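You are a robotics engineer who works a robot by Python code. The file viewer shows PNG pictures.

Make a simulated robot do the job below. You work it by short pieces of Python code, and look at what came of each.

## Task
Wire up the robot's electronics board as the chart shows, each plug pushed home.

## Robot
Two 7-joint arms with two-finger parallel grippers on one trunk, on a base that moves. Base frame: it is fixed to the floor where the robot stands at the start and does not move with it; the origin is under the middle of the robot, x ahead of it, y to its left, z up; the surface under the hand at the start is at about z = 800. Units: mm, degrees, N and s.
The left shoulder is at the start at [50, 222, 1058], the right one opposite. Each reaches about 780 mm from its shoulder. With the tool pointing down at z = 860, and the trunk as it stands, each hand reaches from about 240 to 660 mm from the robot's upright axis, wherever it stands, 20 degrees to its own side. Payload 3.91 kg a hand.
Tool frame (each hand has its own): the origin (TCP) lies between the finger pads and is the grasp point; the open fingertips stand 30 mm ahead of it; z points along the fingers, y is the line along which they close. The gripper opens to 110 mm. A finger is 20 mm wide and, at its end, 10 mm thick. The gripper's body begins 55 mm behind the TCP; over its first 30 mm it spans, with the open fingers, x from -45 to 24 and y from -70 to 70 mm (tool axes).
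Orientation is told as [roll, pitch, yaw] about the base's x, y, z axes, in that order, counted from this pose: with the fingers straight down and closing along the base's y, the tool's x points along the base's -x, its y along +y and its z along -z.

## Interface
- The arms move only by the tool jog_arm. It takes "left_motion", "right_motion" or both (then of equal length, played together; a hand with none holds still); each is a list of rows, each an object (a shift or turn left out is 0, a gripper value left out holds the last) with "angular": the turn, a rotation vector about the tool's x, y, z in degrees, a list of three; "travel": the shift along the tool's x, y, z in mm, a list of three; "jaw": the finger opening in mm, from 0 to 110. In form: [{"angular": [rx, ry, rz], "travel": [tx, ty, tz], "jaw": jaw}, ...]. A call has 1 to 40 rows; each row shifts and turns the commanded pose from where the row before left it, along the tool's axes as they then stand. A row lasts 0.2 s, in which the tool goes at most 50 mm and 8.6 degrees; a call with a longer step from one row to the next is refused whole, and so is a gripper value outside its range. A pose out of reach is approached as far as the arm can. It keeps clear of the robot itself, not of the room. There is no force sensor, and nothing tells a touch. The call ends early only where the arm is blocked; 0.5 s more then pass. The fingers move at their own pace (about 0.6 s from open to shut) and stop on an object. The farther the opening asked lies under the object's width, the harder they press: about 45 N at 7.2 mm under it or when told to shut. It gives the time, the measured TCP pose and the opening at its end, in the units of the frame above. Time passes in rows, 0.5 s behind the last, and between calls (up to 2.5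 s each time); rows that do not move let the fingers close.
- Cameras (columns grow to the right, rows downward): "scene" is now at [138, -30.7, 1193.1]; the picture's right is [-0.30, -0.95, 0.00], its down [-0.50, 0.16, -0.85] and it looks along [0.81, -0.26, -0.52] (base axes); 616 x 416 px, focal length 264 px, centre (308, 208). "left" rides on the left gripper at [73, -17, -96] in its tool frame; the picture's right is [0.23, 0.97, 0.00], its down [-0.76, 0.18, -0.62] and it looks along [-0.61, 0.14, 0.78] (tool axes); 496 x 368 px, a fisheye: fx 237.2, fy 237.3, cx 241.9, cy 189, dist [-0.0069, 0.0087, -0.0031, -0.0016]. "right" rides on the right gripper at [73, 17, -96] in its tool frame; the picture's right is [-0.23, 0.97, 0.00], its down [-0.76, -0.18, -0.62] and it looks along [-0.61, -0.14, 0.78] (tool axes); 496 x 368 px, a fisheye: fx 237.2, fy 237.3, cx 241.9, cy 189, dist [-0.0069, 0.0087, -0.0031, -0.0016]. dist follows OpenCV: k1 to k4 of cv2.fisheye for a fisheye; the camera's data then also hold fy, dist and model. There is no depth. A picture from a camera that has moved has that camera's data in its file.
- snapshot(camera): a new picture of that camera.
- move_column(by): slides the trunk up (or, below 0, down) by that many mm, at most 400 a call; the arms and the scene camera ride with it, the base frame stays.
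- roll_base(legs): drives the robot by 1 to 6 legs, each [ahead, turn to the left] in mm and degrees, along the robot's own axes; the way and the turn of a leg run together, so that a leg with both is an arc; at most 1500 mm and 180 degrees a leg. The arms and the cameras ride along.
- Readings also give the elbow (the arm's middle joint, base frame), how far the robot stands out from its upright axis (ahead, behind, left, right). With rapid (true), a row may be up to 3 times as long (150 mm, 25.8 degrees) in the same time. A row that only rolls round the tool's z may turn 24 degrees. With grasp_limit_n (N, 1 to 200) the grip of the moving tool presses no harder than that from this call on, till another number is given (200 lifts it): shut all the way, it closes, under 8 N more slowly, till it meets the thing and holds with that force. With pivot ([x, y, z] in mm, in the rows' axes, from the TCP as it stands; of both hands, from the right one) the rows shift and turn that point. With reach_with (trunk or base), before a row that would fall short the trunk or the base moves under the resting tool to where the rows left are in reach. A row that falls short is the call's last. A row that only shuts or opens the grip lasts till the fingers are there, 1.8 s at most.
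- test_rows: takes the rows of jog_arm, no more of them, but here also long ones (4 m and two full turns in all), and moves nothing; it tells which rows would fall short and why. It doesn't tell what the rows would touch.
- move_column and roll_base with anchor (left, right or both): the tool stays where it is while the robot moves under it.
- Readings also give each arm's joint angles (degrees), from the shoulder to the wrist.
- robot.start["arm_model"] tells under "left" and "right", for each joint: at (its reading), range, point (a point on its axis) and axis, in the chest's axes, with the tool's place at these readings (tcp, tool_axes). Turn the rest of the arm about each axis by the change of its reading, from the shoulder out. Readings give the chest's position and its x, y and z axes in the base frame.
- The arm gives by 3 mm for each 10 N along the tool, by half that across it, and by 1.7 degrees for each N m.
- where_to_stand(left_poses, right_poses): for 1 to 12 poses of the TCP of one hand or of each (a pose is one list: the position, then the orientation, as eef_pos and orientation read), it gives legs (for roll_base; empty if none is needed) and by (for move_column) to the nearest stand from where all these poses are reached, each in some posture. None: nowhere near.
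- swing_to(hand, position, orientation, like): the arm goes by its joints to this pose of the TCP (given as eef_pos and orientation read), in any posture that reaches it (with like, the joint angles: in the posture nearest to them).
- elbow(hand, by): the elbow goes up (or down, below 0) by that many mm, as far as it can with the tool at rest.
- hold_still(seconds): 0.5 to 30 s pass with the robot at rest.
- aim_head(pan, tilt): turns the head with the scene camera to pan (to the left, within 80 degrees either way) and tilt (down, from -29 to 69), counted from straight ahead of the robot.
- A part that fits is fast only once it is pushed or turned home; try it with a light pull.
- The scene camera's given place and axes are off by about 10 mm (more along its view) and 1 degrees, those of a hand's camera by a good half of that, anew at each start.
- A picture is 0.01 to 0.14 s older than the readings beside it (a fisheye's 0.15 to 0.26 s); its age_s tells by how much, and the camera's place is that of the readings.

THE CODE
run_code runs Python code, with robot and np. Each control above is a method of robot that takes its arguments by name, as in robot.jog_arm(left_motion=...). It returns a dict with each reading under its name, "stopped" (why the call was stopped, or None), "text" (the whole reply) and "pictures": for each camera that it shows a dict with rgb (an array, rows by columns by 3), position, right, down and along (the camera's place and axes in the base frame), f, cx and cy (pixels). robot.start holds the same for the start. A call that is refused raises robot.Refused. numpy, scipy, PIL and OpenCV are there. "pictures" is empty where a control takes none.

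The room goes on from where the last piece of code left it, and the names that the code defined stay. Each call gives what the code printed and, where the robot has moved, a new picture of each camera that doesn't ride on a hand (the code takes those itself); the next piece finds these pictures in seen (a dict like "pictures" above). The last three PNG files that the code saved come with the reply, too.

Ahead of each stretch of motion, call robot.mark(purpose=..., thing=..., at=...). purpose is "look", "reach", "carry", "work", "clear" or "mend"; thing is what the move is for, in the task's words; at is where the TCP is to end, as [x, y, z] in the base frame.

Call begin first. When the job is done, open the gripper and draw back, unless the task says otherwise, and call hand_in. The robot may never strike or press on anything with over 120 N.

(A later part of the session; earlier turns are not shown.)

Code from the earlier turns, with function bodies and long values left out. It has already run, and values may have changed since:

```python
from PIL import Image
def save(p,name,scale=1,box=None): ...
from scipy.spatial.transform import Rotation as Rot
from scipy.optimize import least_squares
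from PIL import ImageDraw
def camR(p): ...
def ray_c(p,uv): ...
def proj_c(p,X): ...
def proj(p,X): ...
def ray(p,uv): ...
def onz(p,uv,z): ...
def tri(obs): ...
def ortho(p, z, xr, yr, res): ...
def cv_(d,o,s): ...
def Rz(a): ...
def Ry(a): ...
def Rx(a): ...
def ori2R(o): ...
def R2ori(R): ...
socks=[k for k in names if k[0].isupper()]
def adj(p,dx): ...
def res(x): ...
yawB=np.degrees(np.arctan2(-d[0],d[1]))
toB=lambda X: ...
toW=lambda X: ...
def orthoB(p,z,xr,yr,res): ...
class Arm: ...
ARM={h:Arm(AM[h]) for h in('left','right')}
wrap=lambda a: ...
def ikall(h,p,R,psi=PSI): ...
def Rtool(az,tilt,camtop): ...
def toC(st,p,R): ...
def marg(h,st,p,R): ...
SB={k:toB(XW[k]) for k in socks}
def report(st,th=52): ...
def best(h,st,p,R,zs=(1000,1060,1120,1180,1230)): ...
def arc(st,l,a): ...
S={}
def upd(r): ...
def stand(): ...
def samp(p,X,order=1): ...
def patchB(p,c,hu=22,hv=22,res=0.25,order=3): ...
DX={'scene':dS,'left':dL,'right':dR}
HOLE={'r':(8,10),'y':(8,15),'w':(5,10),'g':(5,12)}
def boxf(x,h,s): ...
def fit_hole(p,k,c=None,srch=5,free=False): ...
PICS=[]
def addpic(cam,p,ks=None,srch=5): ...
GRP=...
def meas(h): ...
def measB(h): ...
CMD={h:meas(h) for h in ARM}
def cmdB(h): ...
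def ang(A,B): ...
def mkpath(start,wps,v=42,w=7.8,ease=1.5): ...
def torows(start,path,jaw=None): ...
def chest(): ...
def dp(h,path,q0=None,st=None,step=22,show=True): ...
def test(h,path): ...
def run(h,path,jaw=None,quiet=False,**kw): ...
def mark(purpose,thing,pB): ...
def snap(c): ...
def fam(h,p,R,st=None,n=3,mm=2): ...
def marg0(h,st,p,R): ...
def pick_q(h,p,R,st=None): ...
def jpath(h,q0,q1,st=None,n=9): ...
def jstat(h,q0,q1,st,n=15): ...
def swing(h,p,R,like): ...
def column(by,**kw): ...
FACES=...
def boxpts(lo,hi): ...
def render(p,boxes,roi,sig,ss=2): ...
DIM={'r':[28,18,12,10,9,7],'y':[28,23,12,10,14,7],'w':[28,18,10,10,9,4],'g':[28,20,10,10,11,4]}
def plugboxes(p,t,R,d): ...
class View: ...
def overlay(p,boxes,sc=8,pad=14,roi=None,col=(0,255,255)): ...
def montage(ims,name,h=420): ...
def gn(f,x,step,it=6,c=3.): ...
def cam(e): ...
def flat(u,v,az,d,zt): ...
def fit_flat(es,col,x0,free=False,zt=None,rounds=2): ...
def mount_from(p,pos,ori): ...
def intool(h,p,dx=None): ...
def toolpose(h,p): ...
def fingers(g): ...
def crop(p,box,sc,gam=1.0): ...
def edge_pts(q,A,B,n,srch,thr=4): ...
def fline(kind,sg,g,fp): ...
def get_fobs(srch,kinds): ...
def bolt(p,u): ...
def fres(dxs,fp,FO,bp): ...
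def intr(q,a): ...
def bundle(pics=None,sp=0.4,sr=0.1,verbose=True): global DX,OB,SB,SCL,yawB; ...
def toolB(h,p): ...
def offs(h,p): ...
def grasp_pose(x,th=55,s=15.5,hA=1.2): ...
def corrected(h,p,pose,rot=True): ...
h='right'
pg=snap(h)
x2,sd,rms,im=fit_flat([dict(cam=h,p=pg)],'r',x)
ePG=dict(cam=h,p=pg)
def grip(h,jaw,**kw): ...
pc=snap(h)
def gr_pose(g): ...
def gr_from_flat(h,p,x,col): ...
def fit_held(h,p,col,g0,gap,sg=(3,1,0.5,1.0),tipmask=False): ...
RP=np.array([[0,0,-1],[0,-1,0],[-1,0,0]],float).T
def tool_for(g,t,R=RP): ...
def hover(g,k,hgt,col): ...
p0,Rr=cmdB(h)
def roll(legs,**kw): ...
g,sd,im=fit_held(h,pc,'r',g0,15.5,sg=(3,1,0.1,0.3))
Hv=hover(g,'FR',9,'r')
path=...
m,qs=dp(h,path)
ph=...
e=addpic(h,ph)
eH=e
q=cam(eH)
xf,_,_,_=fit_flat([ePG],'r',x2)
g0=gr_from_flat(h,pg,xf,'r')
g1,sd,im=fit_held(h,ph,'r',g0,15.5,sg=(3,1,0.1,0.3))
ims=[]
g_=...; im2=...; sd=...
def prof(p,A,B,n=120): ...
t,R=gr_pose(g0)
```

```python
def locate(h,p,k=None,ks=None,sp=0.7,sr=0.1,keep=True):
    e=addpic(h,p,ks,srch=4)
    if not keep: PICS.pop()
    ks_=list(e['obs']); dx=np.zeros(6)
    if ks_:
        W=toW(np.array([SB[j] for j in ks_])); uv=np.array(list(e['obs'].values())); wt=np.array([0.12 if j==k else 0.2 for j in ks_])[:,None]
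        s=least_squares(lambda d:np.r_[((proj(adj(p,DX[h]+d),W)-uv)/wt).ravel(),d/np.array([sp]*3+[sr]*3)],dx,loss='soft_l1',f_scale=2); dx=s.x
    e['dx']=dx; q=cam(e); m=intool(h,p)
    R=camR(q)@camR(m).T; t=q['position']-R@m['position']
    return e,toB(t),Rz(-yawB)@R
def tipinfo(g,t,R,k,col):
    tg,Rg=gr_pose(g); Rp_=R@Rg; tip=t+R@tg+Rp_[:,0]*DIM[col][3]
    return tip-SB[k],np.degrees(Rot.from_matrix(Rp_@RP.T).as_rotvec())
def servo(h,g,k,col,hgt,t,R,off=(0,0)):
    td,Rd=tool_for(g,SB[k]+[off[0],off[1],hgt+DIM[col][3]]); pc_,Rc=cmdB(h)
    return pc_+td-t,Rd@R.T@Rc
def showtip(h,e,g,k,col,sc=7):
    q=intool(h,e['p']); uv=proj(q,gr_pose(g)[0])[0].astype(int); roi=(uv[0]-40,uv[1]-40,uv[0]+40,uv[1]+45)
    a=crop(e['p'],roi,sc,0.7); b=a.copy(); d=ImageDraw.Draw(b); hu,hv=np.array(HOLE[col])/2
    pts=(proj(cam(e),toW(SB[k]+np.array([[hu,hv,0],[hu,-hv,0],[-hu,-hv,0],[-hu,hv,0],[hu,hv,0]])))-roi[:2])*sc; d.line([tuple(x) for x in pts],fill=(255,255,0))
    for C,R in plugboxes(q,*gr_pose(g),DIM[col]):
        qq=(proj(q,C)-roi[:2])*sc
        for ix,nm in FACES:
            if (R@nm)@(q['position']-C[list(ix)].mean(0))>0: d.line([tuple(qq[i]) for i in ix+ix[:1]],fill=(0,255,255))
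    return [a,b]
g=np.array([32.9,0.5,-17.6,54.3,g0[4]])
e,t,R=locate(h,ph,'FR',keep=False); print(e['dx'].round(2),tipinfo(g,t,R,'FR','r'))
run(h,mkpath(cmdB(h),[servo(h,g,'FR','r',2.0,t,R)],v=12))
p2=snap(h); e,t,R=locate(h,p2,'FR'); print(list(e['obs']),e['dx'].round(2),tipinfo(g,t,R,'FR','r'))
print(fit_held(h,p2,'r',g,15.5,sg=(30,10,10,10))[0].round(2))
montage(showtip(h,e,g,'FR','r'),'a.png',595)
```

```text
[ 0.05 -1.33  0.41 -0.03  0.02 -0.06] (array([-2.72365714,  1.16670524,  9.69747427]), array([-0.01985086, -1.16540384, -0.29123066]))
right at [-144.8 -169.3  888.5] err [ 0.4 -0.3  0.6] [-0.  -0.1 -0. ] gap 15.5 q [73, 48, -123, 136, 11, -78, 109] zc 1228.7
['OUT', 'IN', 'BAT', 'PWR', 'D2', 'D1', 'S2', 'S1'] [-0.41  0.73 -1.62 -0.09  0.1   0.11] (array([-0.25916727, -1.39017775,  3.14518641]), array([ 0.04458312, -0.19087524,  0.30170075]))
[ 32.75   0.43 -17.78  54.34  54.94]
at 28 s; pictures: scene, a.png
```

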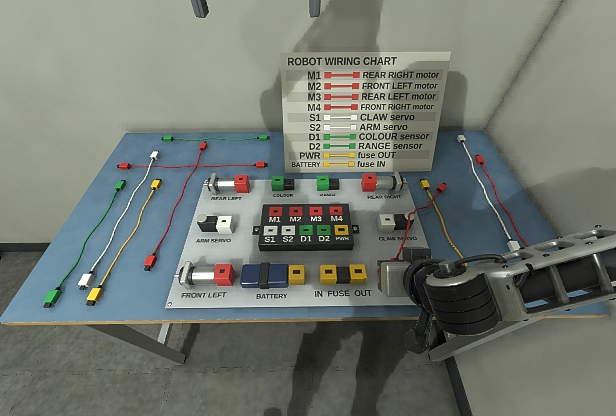

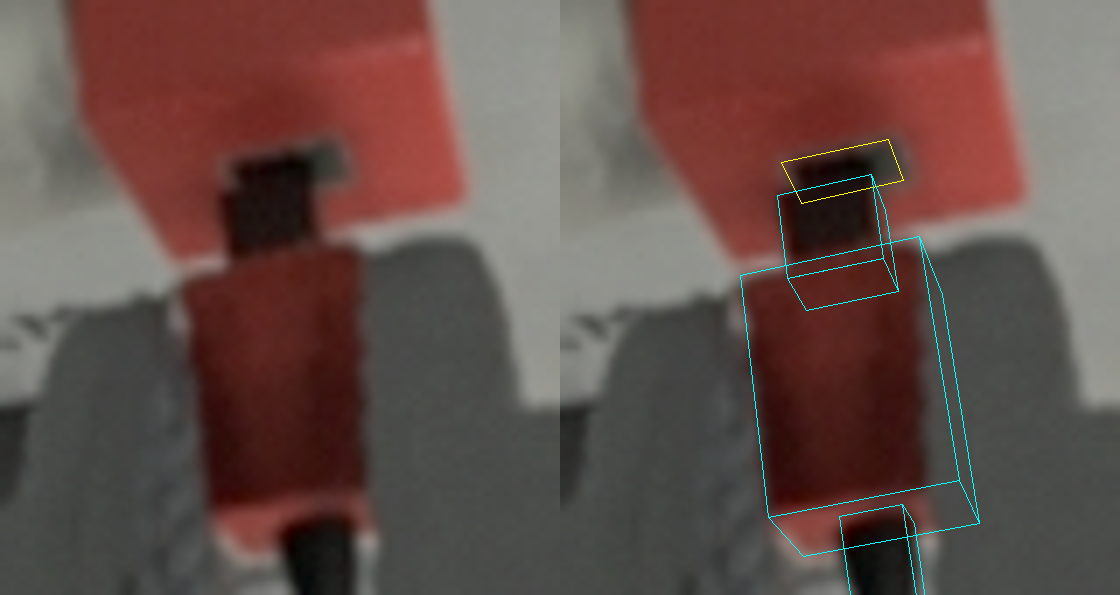

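```python
def face_dims(e,k):
    q=cam(e); c=SB[k]; out={}
    hu,hv=FACE[k]
    for nm,A,B in(('v+',(-hu*.6,hv),(hu*.6,hv)),('v-',(-hu*.6,-hv),(hu*.6,-hv)),('u+',(hu,-hv*.6),(hu,hv*.6)),('u-',(-hu,-hv*.6),(-hu,hv*.6))):
        pts=edge_pts(q,toW(c+[*A,0]),toW(c+[*B,0]),5,2.0,thr=10)
        if len(pts)>=4:
            X=toB(onz(q,np.array([a[1] for a in pts]),c[2]))-c; vals=X[:,0 if nm[0]=='u' else 1]
            if vals.std()<0.5: out[nm]=vals.mean()
    return out
FACE={k:((13,15) if k in GRP[5] else (15,15)) for k in socks}
acc={k:{} for k in socks}
for e_ in PICS:
    if np.linalg.norm(e_['p']['position'][2]-840)>480: continue
    for k in e_['obs']:
        for nm,v in face_dims(e_,k).items(): acc[k].setdefault(nm,[]).append(v)
for k in socks: print(k,{n:(round(float(np.median(v)),1),len(v)) for n,v in sorted(acc[k].items())})
e0,t0,R0_=locate(h,ph,'FR',keep=False)
montage([showtip(h,e0,g,'FR','r')[1],Image.fromarray(patchB(cam(e0),SB['FR'],25,25,0.1)),Image.fromarray(patchB(cam(e),SB['FR'],25,25,0.1))],'a.png',500)
```

```text
FR {'u+': (14.6, 7), 'u-': (-17.0, 6), 'v+': (16.0, 3), 'v-': (-14.9, 6)}
OUT {'u+': (14.7, 8), 'u-': (-16.9, 8), 'v+': (15.8, 8), 'v-': (-15.1, 8)}
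IN {'u+': (14.5, 9), 'u-': (-17.7, 7), 'v+': (15.5, 8), 'v-': (-15.7, 9)}
BAT {'u+': (14.7, 9), 'u-': (-17.2, 8), 'v+': (15.3, 9), 'v-': (-15.5, 9)}
FL {'u+': (14.6, 6), 'u-': (-17.6, 1), 'v+': (14.9, 4), 'v-': (-15.3, 5)}
CLAW {'u+': (14.6, 7), 'u-': (-17.7, 6), 'v+': (16.7, 8), 'v-': (-15.1, 8)}
PWR {'u+': (12.9, 5), 'u-': (-13.7, 3), 'v+': (14.9, 8), 'v-': (-15.2, 8)}
D2 {'u+': (12.7, 4), 'u-': (-16.4, 2), 'v+': (15.1, 7), 'v-': (-15.1, 7)}
D1 {'u+': (13.0, 6), 'u-': (-16.5, 2), 'v+': (14.9, 7), 'v-': (-14.9, 8)}
S2 {'u+': (12.9, 7), 'u-': (-13.0, 6), 'v+': (14.7, 8), 'v-': (-15.5, 8)}
S1 {'u+': (12.7, 8), 'u-': (-13.3, 6), 'v+': (14.9, 7), 'v-': (-15.4, 9)}
M4 {'u+': (12.7, 3), 'v+': (15.1, 5), 'v-': (-15.1, 5)}
M3 {'u+': (12.9, 5), 'u-': (-16.8, 3), 'v+': (14.8, 6), 'v-': (-15.5, 6)}
M2 {'u+': (13.0, 5), 'u-': (-16.3, 3), 'v+': (15.0, 7), 'v-': (-15.2, 7)}
M1 {'u+': (13.5, 5), 'u-': (-16.1, 4), 'v+': (15.2, 7), 'v-': (-15.3, 7)}
ARM {'u+': (14.6, 6), 'u-': (-17.5, 4), 'v+': (15.1, 7), 'v-': (-16.2, 7)}
RR {'u+': (16.6, 2), 'u-': (-18.4, 2), 'v+': (15.4, 2), 'v-': (-15.2, 6)}
RANGE {'u+': (13.4, 3), 'u-': (-18.7, 4), 'v+': (15.9, 2), 'v-': (-15.5, 4)}
COL {'u-': (-17.1, 2), 'v+': (14.9, 5), 'v-': (-15.7, 4)}
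RL {'u+': (18.5, 3), 'u-': (-18.4, 1), 'v+': (15.3, 5), 'v-': (-15.7, 3)}
at 28 s; pictures: a.png
```

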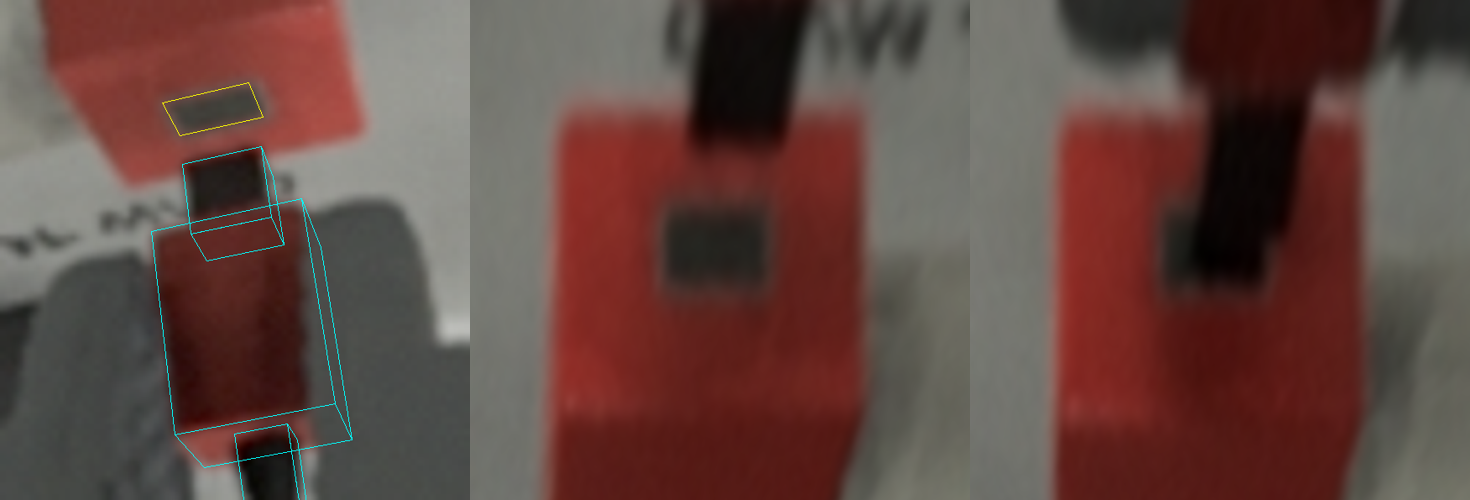

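```python
LOG=[]
def note_pose(h,e,t,R):
    pc_,Rc=cmdB(h); pm,Rm_=measB(h); tg,Rg=toolB(h,e['p'])
    LOG.append((h,pc_,pm,tg,t)); print('  true-cmd',(t-pc_).round(2),'read-cmd',(pm-pc_).round(2),'camgiven-cmd',(tg-pc_).round(2),'rot',np.degrees(Rot.from_matrix(R@Rc.T).as_rotvec()).round(2))
note_pose(h,e,t,R)
mark('work','red plug into FRONT RIGHT motor',t-[0,0,12])
run(h,mkpath(cmdB(h),[servo(h,g,'FR','r',0.8,t,R,off=(0,0.35))],v=12))
p3=snap(h); e,t,R=locate(h,p3,'FR'); print(list(e['obs']),tipinfo(g,t,R,'FR','r')); note_pose(h,e,t,R)
montage(showtip(h,e,g,'FR','r'),'a.png',500)
```

```text
true-cmd [-1.41 -0.86  1.52] read-cmd [ 0.38 -0.3   0.61] camgiven-cmd [-0.07 -0.72  0.23] rot [ 0.02 -0.3   0.01]
right at [-146.3 -167.5  888. ] err [-1.5 -0.4  2.4] [-0.2 -0.2 -0.3] gap 15.5 q [73, 47, -122, 135, 12, -79, 109] zc 1228.8
['OUT', 'IN', 'BAT', 'PWR', 'D2', 'S2', 'S1'] (array([ 0.55930172, -1.0687481 ,  1.47611675]), array([-0.2391417 ,  0.06619257, -0.3320961 ]))
  true-cmd [-0.81 -2.    2.22] read-cmd [-1.52 -0.4   2.39] camgiven-cmd [-0.66 -1.28  2.56] rot [-0.22 -0.23 -0.32]
at 29 s; pictures: scene, a.png
```

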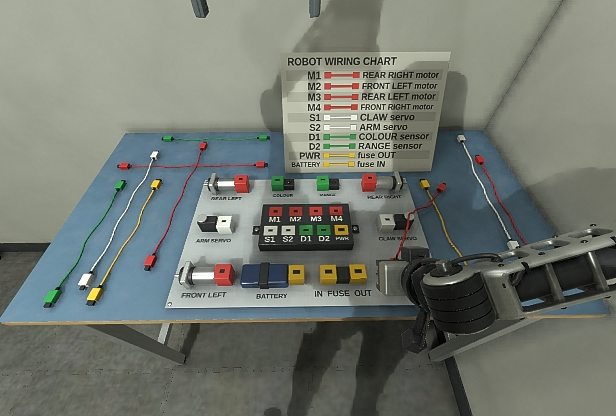

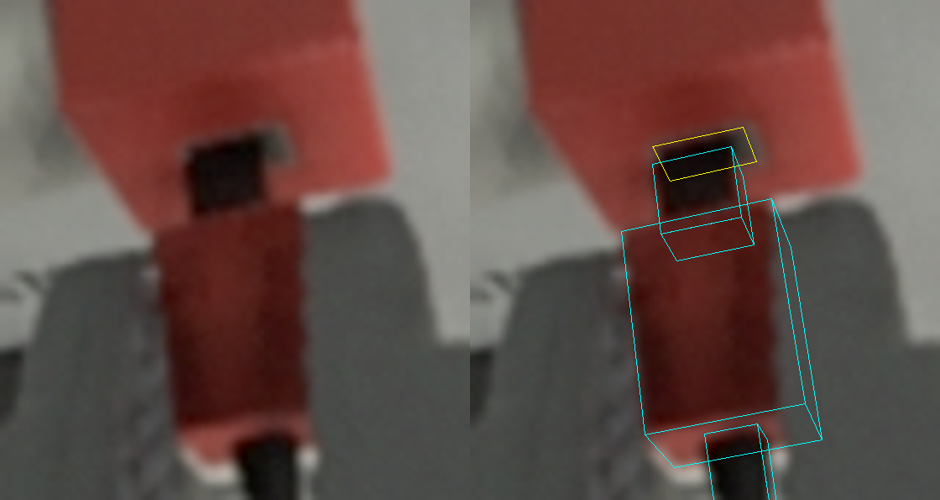

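```python
p_,R_=servo(h,g,'FR','r',1.4,t,R,off=(0,0.35))
run(h,[(p_,R_),(p_+[0,0,-2],R_),(p_+[0,0,-5.5],R_)])
p4=snap(h); e,t,R=locate(h,p4,'FR'); print(list(e['obs']),tipinfo(g,t,R,'FR','r')); note_pose(h,e,t,R)
montage(showtip(h,e,g,'FR','r'),'a.png',500)
```

```text
right at [-146.3 -167.6  888.2] err [-0.9 -1.6  8.2] [-0.2 -1.2 -0.5] gap 15.5 q [72, 47, -122, 135, 10, -79, 110] zc 1229.8
['OUT', 'IN'] (array([ 0.77801955, -0.08794659,  1.02570559]), array([ 0.01314154, -1.00987807, -0.13158587]))
  true-cmd [-0.75 -2.4   7.02] read-cmd [-0.89 -1.64  8.19] camgiven-cmd [-0.91 -0.87  8.97] rot [-0.2  -1.24 -0.46]
at 30 s; pictures: scene, a.png
```

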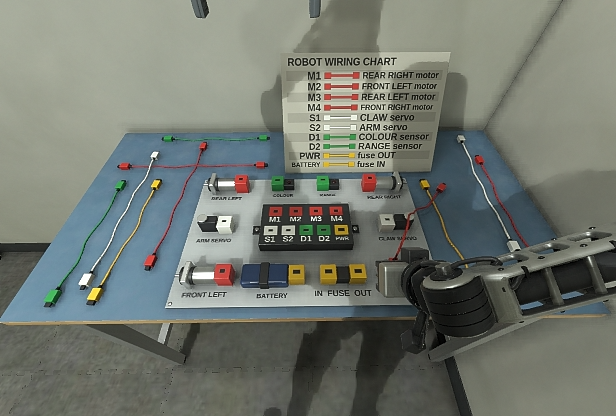

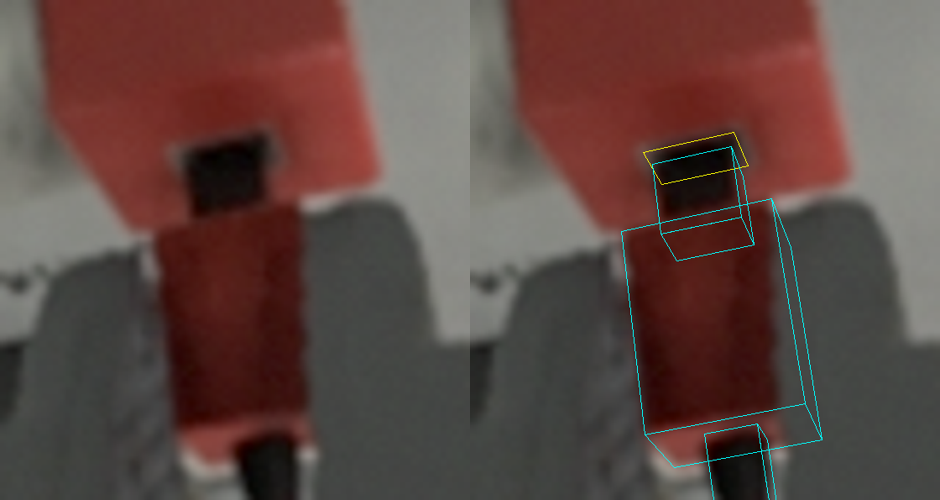

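```python
pc_,Rc=cmdB(h)
run(h,[(pc_+[0,0,4.5],Rc),(pc_+[-1.2,0,4.5],Rc),(pc_+[-2.4,0,4.2],Rc),(pc_+[-3.4,0,3.5],Rc),(pc_+[-3.4,0,2],Rc)])
p5=snap(h); e,t,R=locate(h,p5,'FR'); print(list(e['obs']),tipinfo(g,t,R,'FR','r')); note_pose(h,e,t,R)
montage(showtip(h,e,g,'FR','r'),'a.png',500)
```

```text
right at [-146.8 -165.9  887.3] err [1.9 0.1 5.3] [-0.1 -1.4 -0.6] gap 15.5 q [71, 47, -122, 135, 9, -80, 110] zc 1229.0
['OUT', 'IN', 'BAT', 'PWR', 'D2', 'S2'] (array([1.28883325, 1.12052556, 0.96182794]), array([ 0.0657081 , -1.16003509, -0.03889987]))
  true-cmd [ 3.05 -1.26  4.91] read-cmd [1.94 0.08 5.29] camgiven-cmd [2.09 0.48 5.76] rot [-0.15 -1.39 -0.37]
at 31 s; pictures: scene, a.png
```

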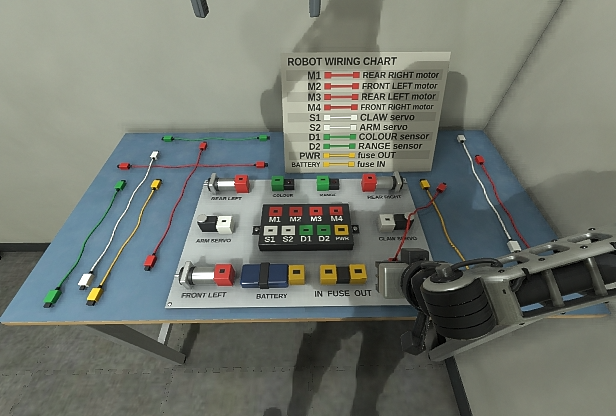

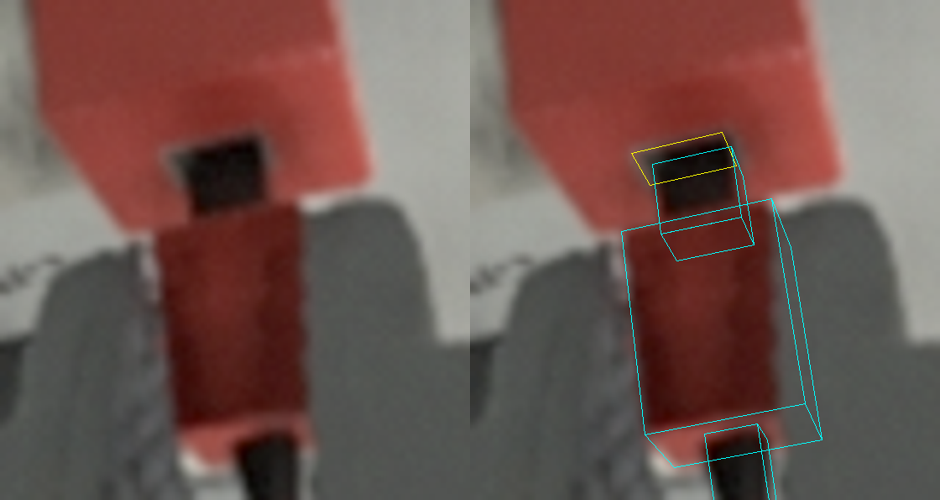

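```python
mark('mend','red plug into FRONT RIGHT motor',t-[0,0,10])
td,Rd=tool_for(g,SB['FR']+[-2.5,0.25,4.0+DIM['r'][3]]); Ed=np.array([-1.4,-0.9,1.5])
pc_,Rc=cmdB(h); Rn=Rot.from_rotvec(np.radians([0.1,0.3,0.1])).as_matrix()@Rd
run(h,[(pc_+[1,0,7],Rc),(td-Ed+[0,0,9],Rn),(td-Ed+[0,0,9],Rn),(td-Ed+[0,0,4],Rn),(td-Ed,Rn)])
p6=snap(h); e,t,R=locate(h,p6,'FR'); print(list(e['obs']),tipinfo(g,t,R,'FR','r')); note_pose(h,e,t,R)
print(fit_held(h,p6,'r',g,15.5,sg=(30,10,10,10))[0].round(2))
montage(showtip(h,e,g,'FR','r'),'a.png',500)
```

```text
right at [-148.4 -166.3  889.3] err [-1.1  0.9  0.5] [ 0.2 -0.1  0.1] gap 15.5 q [73, 48, -123, 136, 11, -78, 109] zc 1230.3
['OUT', 'IN', 'BAT', 'PWR', 'D2', 'D1', 'S2', 'S1'] (array([-1.65452622,  0.54780644,  1.92308923]), array([0.24780778, 0.25140142, 0.11851428]))
  true-cmd [-0.37 -0.82 -0.5 ] read-cmd [-1.1   0.86  0.47] camgiven-cmd [-0.23 -0.47  0.85] rot [ 0.15 -0.05  0.02]
[ 32.09   0.87 -14.88  52.63  54.94]
at 32 s; pictures: scene, a.png
```

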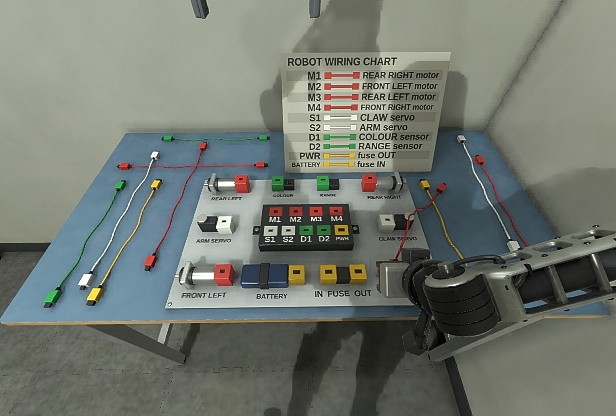

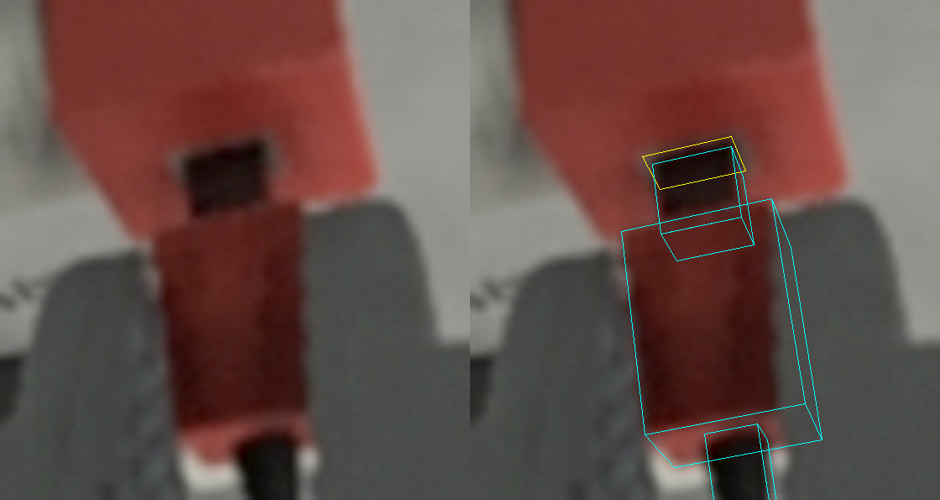

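```python
mark('work','red plug into FRONT RIGHT motor',t-[0,0,10])
pc_,Rc=cmdB(h)
run(h,[(pc_+[-0.5,0,-2],Rc),(pc_+[-0.7,0,-4],Rc),(pc_+[-0.7,0,-6],Rc)])
p7=snap(h); e,t,R=locate(h,p7,'FR'); print(list(e['obs']),tipinfo(g,t,R,'FR','r')); note_pose(h,e,t,R)
montage(showtip(h,e,g,'FR','r'),'a.png',500)
```

```text
right at [-148.3 -166.5  884.8] err [-0.3  0.7  2. ] [ 0.3 -0.6 -0.1] gap 15.5 q [72, 48, -123, 135, 10, -78, 110] zc 1230.4
['FR', 'OUT', 'IN', 'BAT', 'PWR', 'D2', 'S2', 'S1'] (array([-1.89172156,  0.72713089, -1.19887395]), array([ 0.47258273, -0.30917972,  0.07944843]))
  true-cmd [-0.31 -0.79  2.2 ] read-cmd [-0.35  0.66  1.97] camgiven-cmd [-0.94 -0.62  2.75] rot [ 0.37 -0.61 -0.02]
at 33 s; pictures: scene, a.png
```

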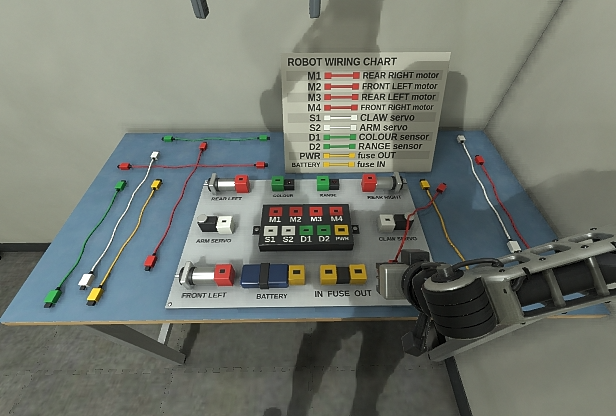

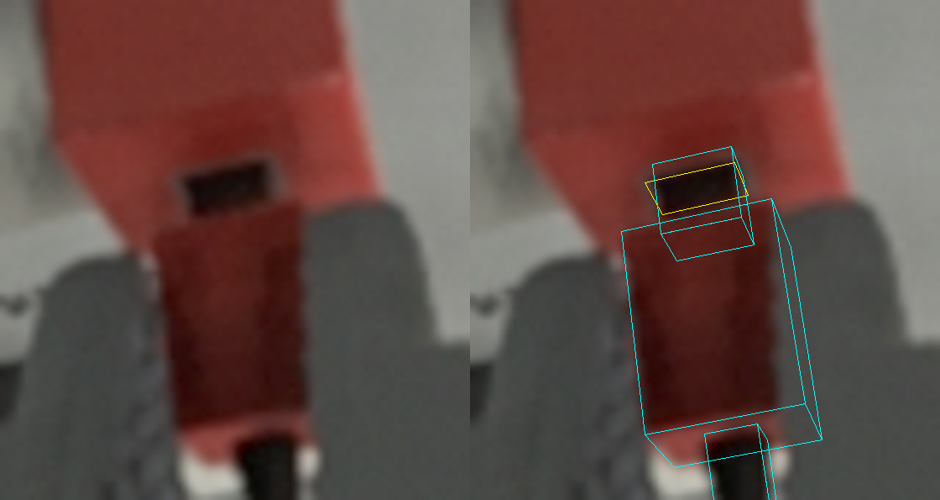

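```python
pc_,Rc=cmdB(h)
run(h,[(pc_+[0,0,-3],Rc),(pc_+[0,0,-6],Rc),(pc_+[0,0,-9],Rc),(pc_+[0,0,-11],Rc)])
p8=snap(h); e,t,R=locate(h,p8,'FR',ks=[k for k in socks if k!='FR']); print(list(e['obs']),tipinfo(g,t,R,'FR','r')); note_pose(h,e,t,R)
montage(showtip(h,e,g,'FR','r'),'a.png',500)
```

```text
right at [-147.7 -167.3  878.1] err [ 0.3 -0.1  6.3] [ 0.2 -1.1  0.1] gap 15.5 q [71, 47, -123, 134, 8, -78, 110] zc 1229.8
['OUT', 'IN', 'BAT', 'PWR', 'D2', 'S2', 'S1'] (array([-1.45953551,  0.80474914, -7.59028519]), array([ 0.28328257, -0.71064216,  0.06812999]))
  true-cmd [-0.17 -0.57  6.68] read-cmd [ 0.27 -0.1   6.27] camgiven-cmd [-0.53 -0.26  7.4 ] rot [ 0.18 -1.01 -0.03]
at 34 s; pictures: scene, a.png
```

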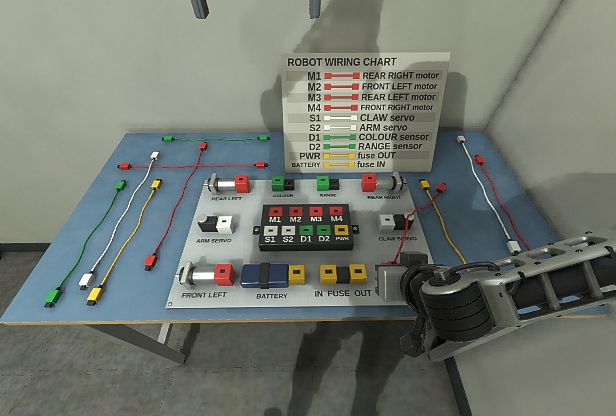

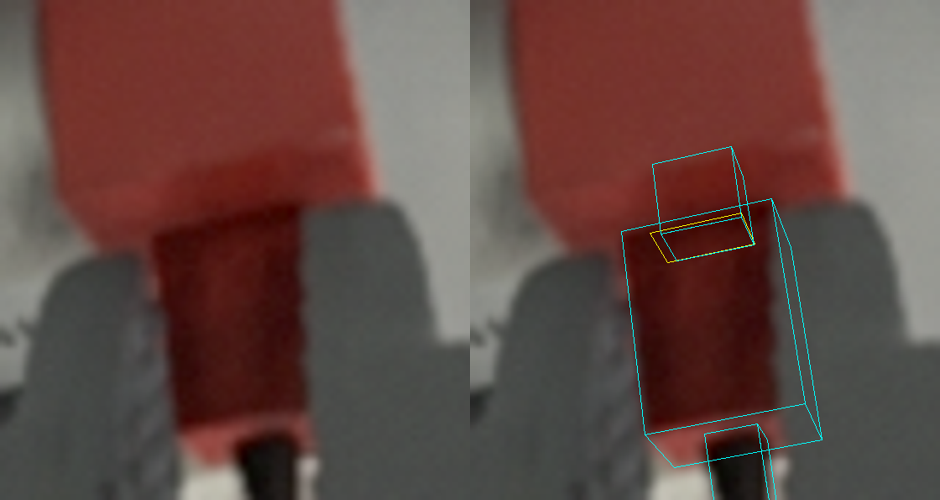

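```python
pc_,Rc=cmdB(h)
run(h,[(pc_+[0,0,5],Rc),(pc_+[0,0,8.5],Rc),(pc_+[0,0,10.3],Rc)])
p9=snap(h); e,t,R=locate(h,p9,'FR',ks=[k for k in socks if k!='FR']); print(list(e['obs']),tipinfo(g,t,R,'FR','r')); note_pose(h,e,t,R)
montage(showtip(h,e,g,'FR','r'),'a.png',400)
```

```text
right at [-148.1 -167.6  879.4] err [-0.1 -0.4 -2.7] [0.3 0.2 0.1] gap 15.5 q [71, 48, -122, 134, 10, -78, 109] zc 1230.2
['OUT', 'IN', 'BAT', 'PWR', 'D2', 'S2', 'S1'] (array([-1.47474307,  0.64223062, -7.46436727]), array([0.29725063, 0.45789423, 0.18637719]))
  true-cmd [ 0.66 -0.78 -3.13] read-cmd [-0.06 -0.4  -2.73] camgiven-cmd [ 0.54  0.12 -2.12] rot [0.2  0.16 0.09]
at 35 s; pictures: scene, a.png
```

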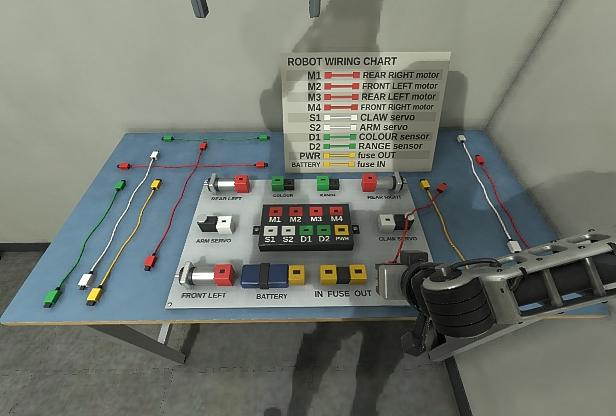

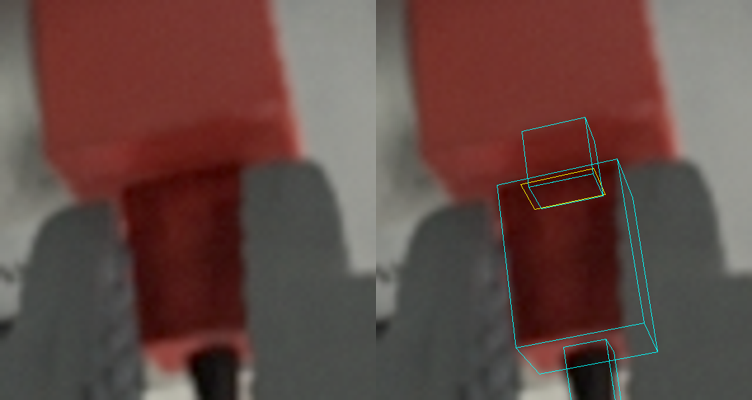

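```python
DONE={'FR':'r'}
pc_,Rc=cmdB(h)
mark('clear','red plug in FRONT RIGHT motor',t+[0,-30,70])
r=upd(robot.jog_arm(right_motion=torows(cmdB(h),[(pc_+[0,0,-3],Rc)])+[{'jaw':34.}])); CMD[h]=(toW(pc_+[0,0,-3]),Rz(yawB)@Rc)
p0,Rr=cmdB(h)
path=mkpath(cmdB(h),[(p0+[-10,0,18],Rtool(0,32,False)),(p0+[-12,-3,50],Rtool(0,20,False)),(np.array([-110,-230,985.]),Rtool(0,0,False))],v=30)
print(dp(h,path)[0]); t_=test(h,path); print(t_)
if t_.startswith('every'):
    run(h,path); pv=snap(h); ps=snap('scene')
    montage([crop(ps,(330,120,560,320),4),crop(pv,(60,0,440,280),3)],'a.png',700)
```

```text
5.009687859082533
every row is in reach
right at [-110.9 -230.8  986.7] err [-0.9 -0.8  1.7] [ 0.4 -0.2 -0. ] gap 33.6 q [99, 59, -111, 121, 87, -76, 62] zc 1227.0
at 38 s; pictures: scene, a.png
```

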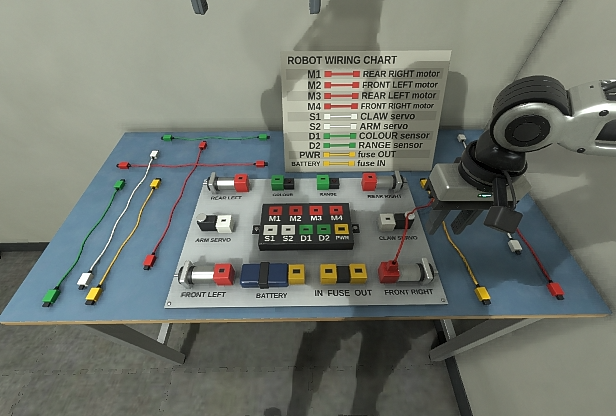

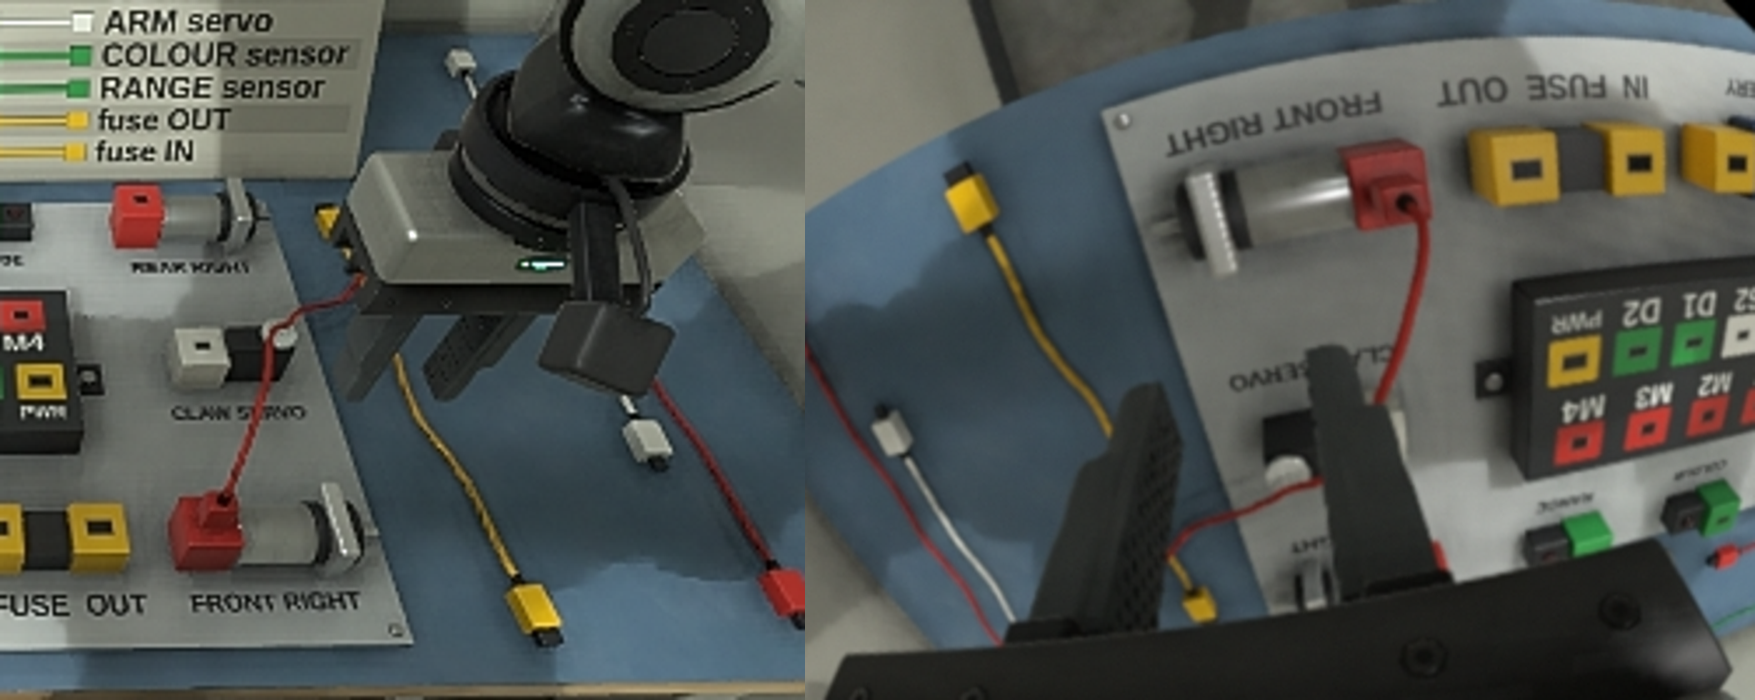

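```python
addpic('right',pv); addpic('scene',ps)
eS2=[e for e in PICS if e['cam']=='scene'][-2]
def topview(e,c,r=80,res=0.25,z=807):
    im=Image.fromarray(patchB(cam(e),[c[0],c[1],z],r,r,res)); d=ImageDraw.Draw(im); n=im.width
    st=20 if r<=100 else 50
    for a in range(int((c[0]-r)//st+1)*st,int(c[0]+r),st): y=(c[0]+r-a)/res; d.line([(0,y),(8,y)],fill='yellow'); d.text((10,y-5),str(a),fill='yellow')
    for a in range(int((c[1]-r)//st+1)*st,int(c[1]+r),st): x=(c[1]+r-a)/res; d.line([(x,n),(x,n-8)],fill='yellow'); d.text((x-10,n-20),str(a),fill='yellow')
    return im
x,sd,rms,im=fit_flat([eS2],'r',(140,-378,-25)); print(x,rms)
montage([topview(eS2,(100,-350)),im[0]],'a.png',640)
# obstacle boxes in the board frame: (u0,u1,v0,v1,top)
def obstacles():
    O={'table':(-215,385,-600,600,800.5),'board':(-190,190,-280,280,805),'hub':(-56,56,-106,106,837),'bat':(-152,-108,30,135,832),'fuse':(-145,-113,-120,-29,837)}
    for k in('FR','FL','RR','RL'):
        u,v,z=SB[k]; s_=np.sign(v); O[k+'m']=(u-19,u+19,*sorted([v-15*s_,s_*272]),845); O[k+'b']=(u-24,u+24,*sorted([s_*238,s_*256]),853)
    for k in('CLAW','ARM'):
        u,v,z=SB[k]; s_=np.sign(v); O[k+'m']=(u-15,u+15,*sorted([v-15*s_,s_*252]),847)
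    for k in('COL','RANGE'): u,v,z=SB[k]; O[k+'m']=(u-15,u+15,v-42,v+15,836)
    O['BAT']=(-145,-113,5,36,837)
    for k in DONE: u,v,z=SB[k]; O['plug'+k]=(u-6,u+6,v-8,v+8,z+30)
    O['chart']=(180,300,-365,62,1120); O['wall']=(-2000,2000,-900,-628,3000); O['back']=(400,900,-2000,2000,3000)
    return O
def grid(lo,hi,st=7):
    ax=[np.linspace(a,b,max(2,int((b-a)/st)+1)) for a,b in zip(lo,hi)]; G=np.stack(np.meshgrid(*ax,indexing='ij'),-1).reshape(-1,3)
    return G[((G==np.array(lo))|(G==np.array(hi))).any(1)]
def handpts(h,gap):
    sy=1 if h=='right' else -1; parts={}
    parts['finger']=np.vstack([grid((-10,gap/2,0),(10,gap/2+10,30),4),grid((-10,gap/2,-55),(10,gap/2+16,0),5)]); parts['finger']=np.vstack([parts['finger'],parts['finger']*[1,-1,1]])
    parts['body']=np.vstack([grid((-45,-64,-85),(24,64,-55)),grid((-48,-66,-112),(28,66,-85))])
    parts['cam']=grid((58,17*sy-22,-125),(92,17*sy+22,-88))
    a=np.linspace(0,2*np.pi,24,endpoint=False); parts['wrist']=np.array([[50*np.cos(t),50*np.sin(t),z] for t in a for z in range(-235,-110,15)],float)
    return parts
def clear(h,path,gap,skip=(),top=4):
    O=obstacles(); parts=handpts(h,gap); best={}
    for i,(p,R) in enumerate(path):
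        for nm,X in parts.items():
            W=X@R.T+p
            for k,(u0,u1,v0,v1,z) in O.items():
                if k in skip: continue
                if k=='chart': u0=180+np.clip(W[:,2]-800,0,400)*0.2
                d=np.stack([np.maximum(u0-W[:,0],W[:,0]-u1),np.maximum(v0-W[:,1],W[:,1]-v1),W[:,2]-z],1)
                dd=(np.linalg.norm(np.maximum(d,0),axis=1)+np.minimum(d.max(1),0)).min()
                if (nm,k) not in best or dd<best[nm,k][0]: best[nm,k]=(dd,i)
    return [(a,b,round(float(d),1),i) for (a,b),(d,i) in sorted(best.items(),key=lambda kv:kv[1][0])[:top]]
# chart corners
print(toB(tri([(cam(PICS[0]),np.array([947,247])/2.5),(cam(PICS[3]),np.array([944,49])/2)])),toB(tri([(cam(PICS[0]),np.array([599,253])/2.5),(cam(PICS[3]),np.array([554,52])/2)])),toB(onz(cam(PICS[3]),np.array([[892,326],[565,329]])/2,801)))
```

```text
[ 133.64452135 -375.05526088  -35.93812569] 1.2807300631737915
[ 346.43069416 -362.55195116 1063.39609415] [ 343.30232415   57.57323713 1062.54113253] [[ 197.62871329 -363.87964659  801.        ]
 [ 197.51379208   58.49123955  801.        ]]
at 38 s; pictures: a.png
```

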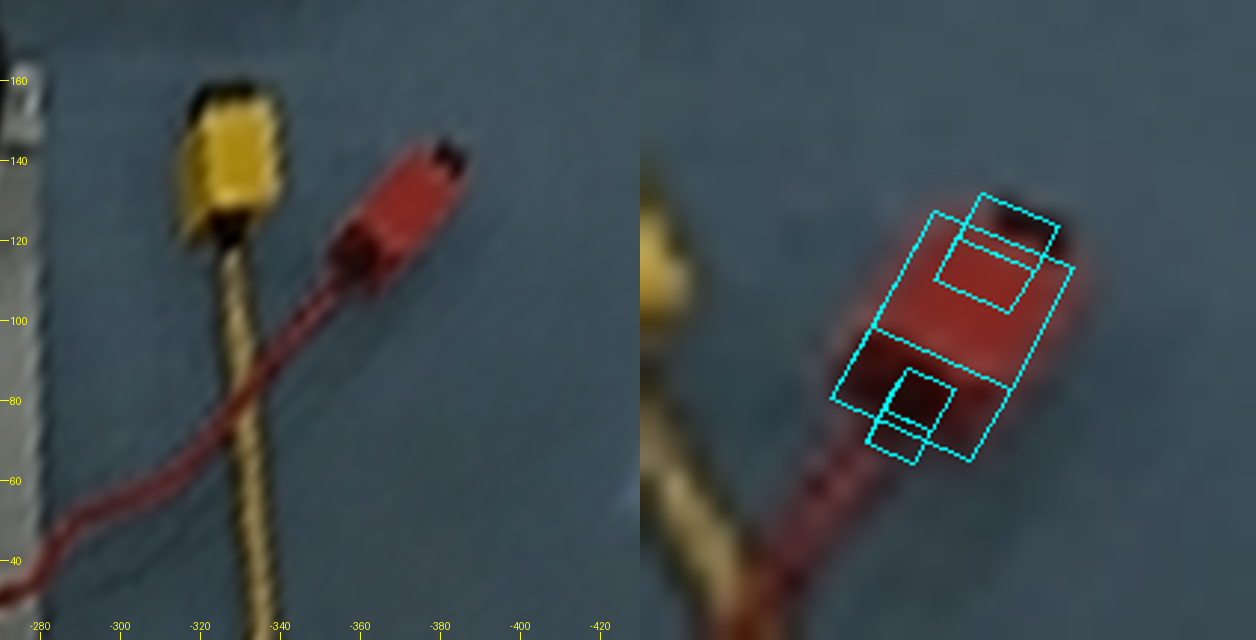

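```python
def obstacles():
    O={'table':(-215,385,-600,600,800.5),'board':(-190,190,-280,280,805),'hub':(-56,56,-106,106,837),'bat':(-152,-108,30,135,832),'fuse':(-145,-113,-120,-29,837)}
    for k in('FR','FL','RR','RL'):
        u,v,z=SB[k]; s_=np.sign(v); O[k+'m']=(u-19,u+19,*sorted([v-15*s_,s_*272]),845); O[k+'b']=(u-24,u+24,*sorted([s_*238,s_*256]),853)
    for k in('CLAW','ARM'):
        u,v,z=SB[k]; s_=np.sign(v); O[k+'m']=(u-15,u+15,*sorted([v-15*s_,s_*252]),847)
    for k in('COL','RANGE'): u,v,z=SB[k]; O[k+'m']=(u-15,u+15,v-42,v+15,836)
    O['BAT']=(-145,-113,5,36,837)
    for k in DONE: u,v,z=SB[k]; O['plug'+k]=(u-6,u+6,v-8,v+8,z+30)
    O['chart']=(195,400,-365,60,1066); O['wall']=(-2000,2000,-900,-628,3000); O['back']=(400,900,-2000,2000,3000)
    return O
def clear(h,path,gap,skip=(),top=4):
    O=obstacles(); parts=handpts(h,gap); best={}
    for i,(p,R) in enumerate(path):
        for nm,X in parts.items():
            W=X@R.T+p
            for k,(u0,u1,v0,v1,z) in O.items():
                if k in skip: continue
                if k=='chart': u0=195+np.clip(W[:,2]-800,0,266)*0.55
                d=np.stack([np.maximum(u0-W[:,0],W[:,0]-u1),np.maximum(v0-W[:,1],W[:,1]-v1),W[:,2]-z],1)
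                dd=(np.linalg.norm(np.maximum(d,0),axis=1)+np.minimum(d.max(1),0)).min()
                if (nm,k) not in best or dd<best[nm,k][0]: best[nm,k]=(dd,i)
    return [(a,b,round(float(d),1),i) for (a,b),(d,i) in sorted(best.items(),key=lambda kv:kv[1][0])[:top]]
def check(h,path,gap=36,skip=()):
    m,qs=dp(h,path); t_=test(h,path); c=clear(h,path,gap,skip)
    print(len(path),'rows; margin',round(m),'|',t_[:230],'|',c); return t_.startswith('every') and c[0][2]>0
def prepose(G,back=18,up=32):
    a=G[1][:,2].copy(); a[2]=0; a/=np.linalg.norm(a); return G[0]-back*a*0.3+[0,0,up],G[1]
G=grasp_pose((134,-376,-38)); print(clear(h,[G],36))
Pre=prepose(G)
path=mkpath(cmdB(h),[(np.array([10,-300,950.]),Rtool(-105,28,True)),(Pre[0]+[0,0,25],Rtool(-45,52,True)),Pre])
if check(h,path):
    mark('reach','free red plug for M4',G[0]); run(h,path,jaw=38); pk=snap(h)
    x,sd,rms,im=fit_flat([dict(cam=h,p=pk)],'r',(134,-376,-38),rounds=3); print(x,rms)
    montage([crop(pk,(140,70,350,270),4),im[0]],'a.png',600)
```

```text
[('finger', 'table', 1.0, 0), ('body', 'RRm', 5.2, 0), ('body', 'RRb', 12.3, 0), ('body', 'board', 16.6, 0)]
21 rows; margin 25 | every row is in reach | [('body', 'RRb', 16.6, 20), ('body', 'RRm', 24.6, 20), ('finger', 'table', 33.0, 20), ('body', 'CLAWm', 36.8, 20)]
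right at [ 103.1 -353.6  859.2] err [ 0.4 -2.1  0.3] [ 0.1  0.3 -0.1] gap 37.7 q [78, 36, -125, 76, 22, -61, -56] zc 1225.7
[ 131.16018254 -377.01415243  -41.06070204] 0.5135880331006537
at 43 s; pictures: scene, a.png
```

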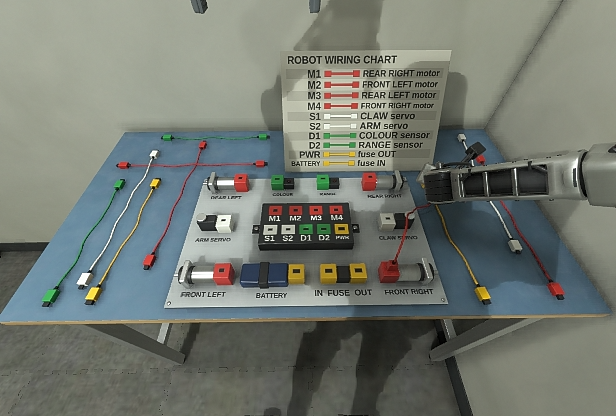

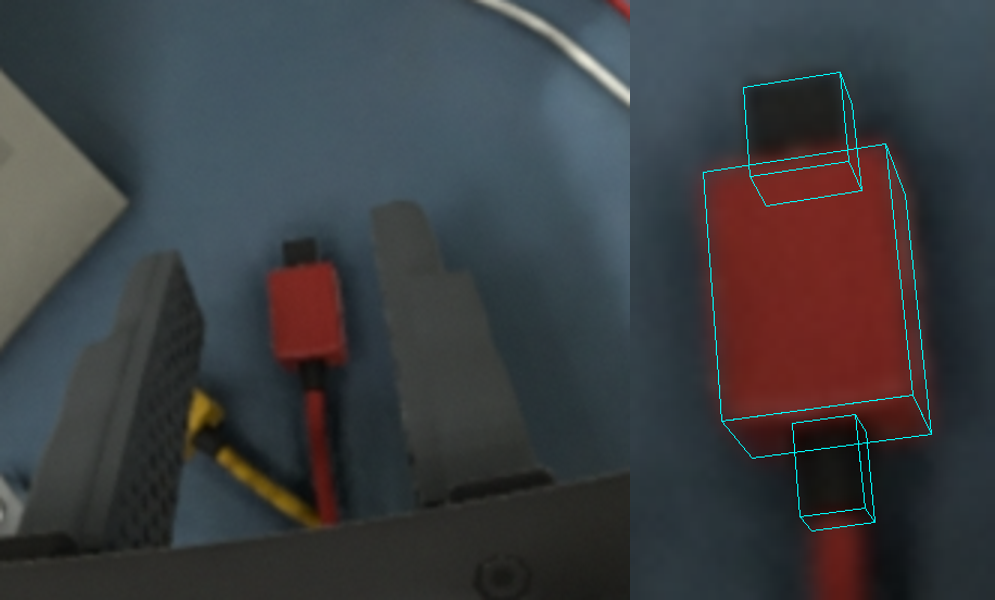

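```python
def pick(h,col,x,pk,th=55,jaw=32,s=16.0,hA=1.3,show=True):
    G=grasp_pose(x,th,s,hA); Gc=corrected(h,pk,G)
    path=mkpath(cmdB(h),[(Gc[0]+[0,0,14],Gc[1]),Gc],v=20)
    print('clear',clear(h,path,jaw,top=3))
    run(h,path,jaw=jaw)
    pg=snap(h); xf,sd,rms,im=fit_flat([dict(cam=h,p=pg)],col,x); g0=gr_from_flat(h,pg,xf,col)
    t,R=toolB(h,pg); g0[1]=(R.T@(np.r_[xf[:2],806]-t))[1]
    gb,_,_=fit_held(h,pg,col,g0,jaw,sg=(30,10,10,10))
    print('before: table',g0.round(2),'free',gb.round(2),'yaw err',round(wrap(xf[2]-x[2]),1))
    return pg,g0,im[0]
def close(h,col,g0,**kw):
    grip(h,0,**kw); pc=snap(h); gi0=g0.copy(); gi0[1]=0.4 if h=='right' else 0
    g,sd,im=fit_held(h,pc,col,gi0,S[h+'_finger_gap'],sg=(30,10,10,10)); print('held',g.round(2),sd.round(2))
    return pc,g,im
pg,g0,im0=pick(h,'r',x,pk)
pc,g,im1=close(h,'r',g0)
montage([im0,crop(pc,(190,110,290,220),5),im1],'a.png',450)
```

```text
clear [('finger', 'table', 1.9, 2), ('body', 'RRm', 3.3, 2), ('body', 'RRb', 7.2, 2)]
right at [ 104.4 -352.   827.6] err [-1.3 -0.6 -0.2] [-0.1 -0.2 -0.1] gap 31.5 q [72, 31, -124, 66, 22, -60, -53] zc 1231.4
before: table [ 36.27  -0.77 -20.56  55.27  55.27] free [ 33.85  -0.1  -15.96  54.91  55.27] yaw err -0.7
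gap 15.7 None
held [ 34.83   1.19 -16.95  54.31  55.27] [0.54 0.22 0.89 0.91]
at 44 s; pictures: scene, a.png
```

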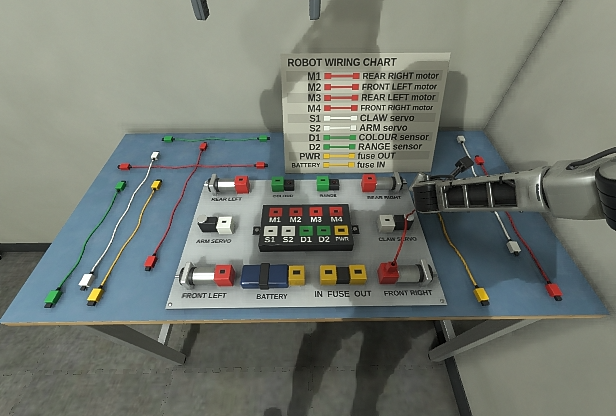

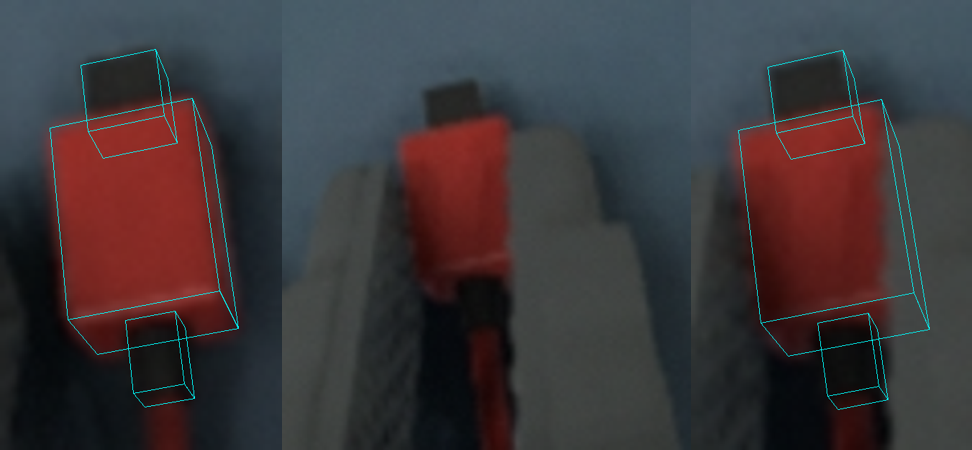

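```python
def lin(p,gam):
    q=dict(p); q['rgb']=(np.asarray(p['rgb'])/255.)**gam*255*(2.5 if gam>1.5 else 1.5 if gam>1.1 else 1); return q
gA=np.array([32.9,0.5,-19,54.9,54.9])
for gam in(1,1.6,2.2):
    print('gamma',gam)
    for nm,p_,gap,gi0 in(('pg1',ePG['p'],35.7,gA+[0,1,0,0,0]),('ph1',ph,15.5,gA),('pg2',pg,31.5,g0),('pc2',pc,15.5,g)):
        print('  ',nm,fit_held(h,lin(p_,gam),'r',gi0,gap,sg=(30,10,10,10))[0].round(2))
print(toolB(h,pg)[0],toolB(h,pc)[0],measB(h)[0],cmdB(h)[0])
```

```text
gamma 1
Traceback (most recent call last):
  File "code49", line 8, in <module>
    print('  ',nm,fit_held(h,lin(p_,gam),'r',gi0,gap,sg=(30,10,10,10))[0].round(2))
                  ~~~~~~~~^^^^^^^^^^^^^^^^^^^^^^^^^^^^^^^^^^^^^^^^^^^^
  File "code32", line 22, in fit_held
    return g,sd,overlay(q,B(g),pad=8)
                ~~~~~~~^^^^^^^^^^^^^^
  File "code21", line 54, in overlay
    im=Image.fromarray(np.asarray(p['rgb'])).crop((x0,y0,x1,y1)).resize(((x1-x0)*sc,(y1-y0)*sc),Image.BICUBIC); d=ImageDraw.Draw(im)
       ~~~~~~~~~~~~~~~^^^^^^^^^^^^^^^^^^^^^^
TypeError: Cannot handle this data type: (1, 1, 3), <f8
at 44 s; pictures: none, as the robot has not moved
```

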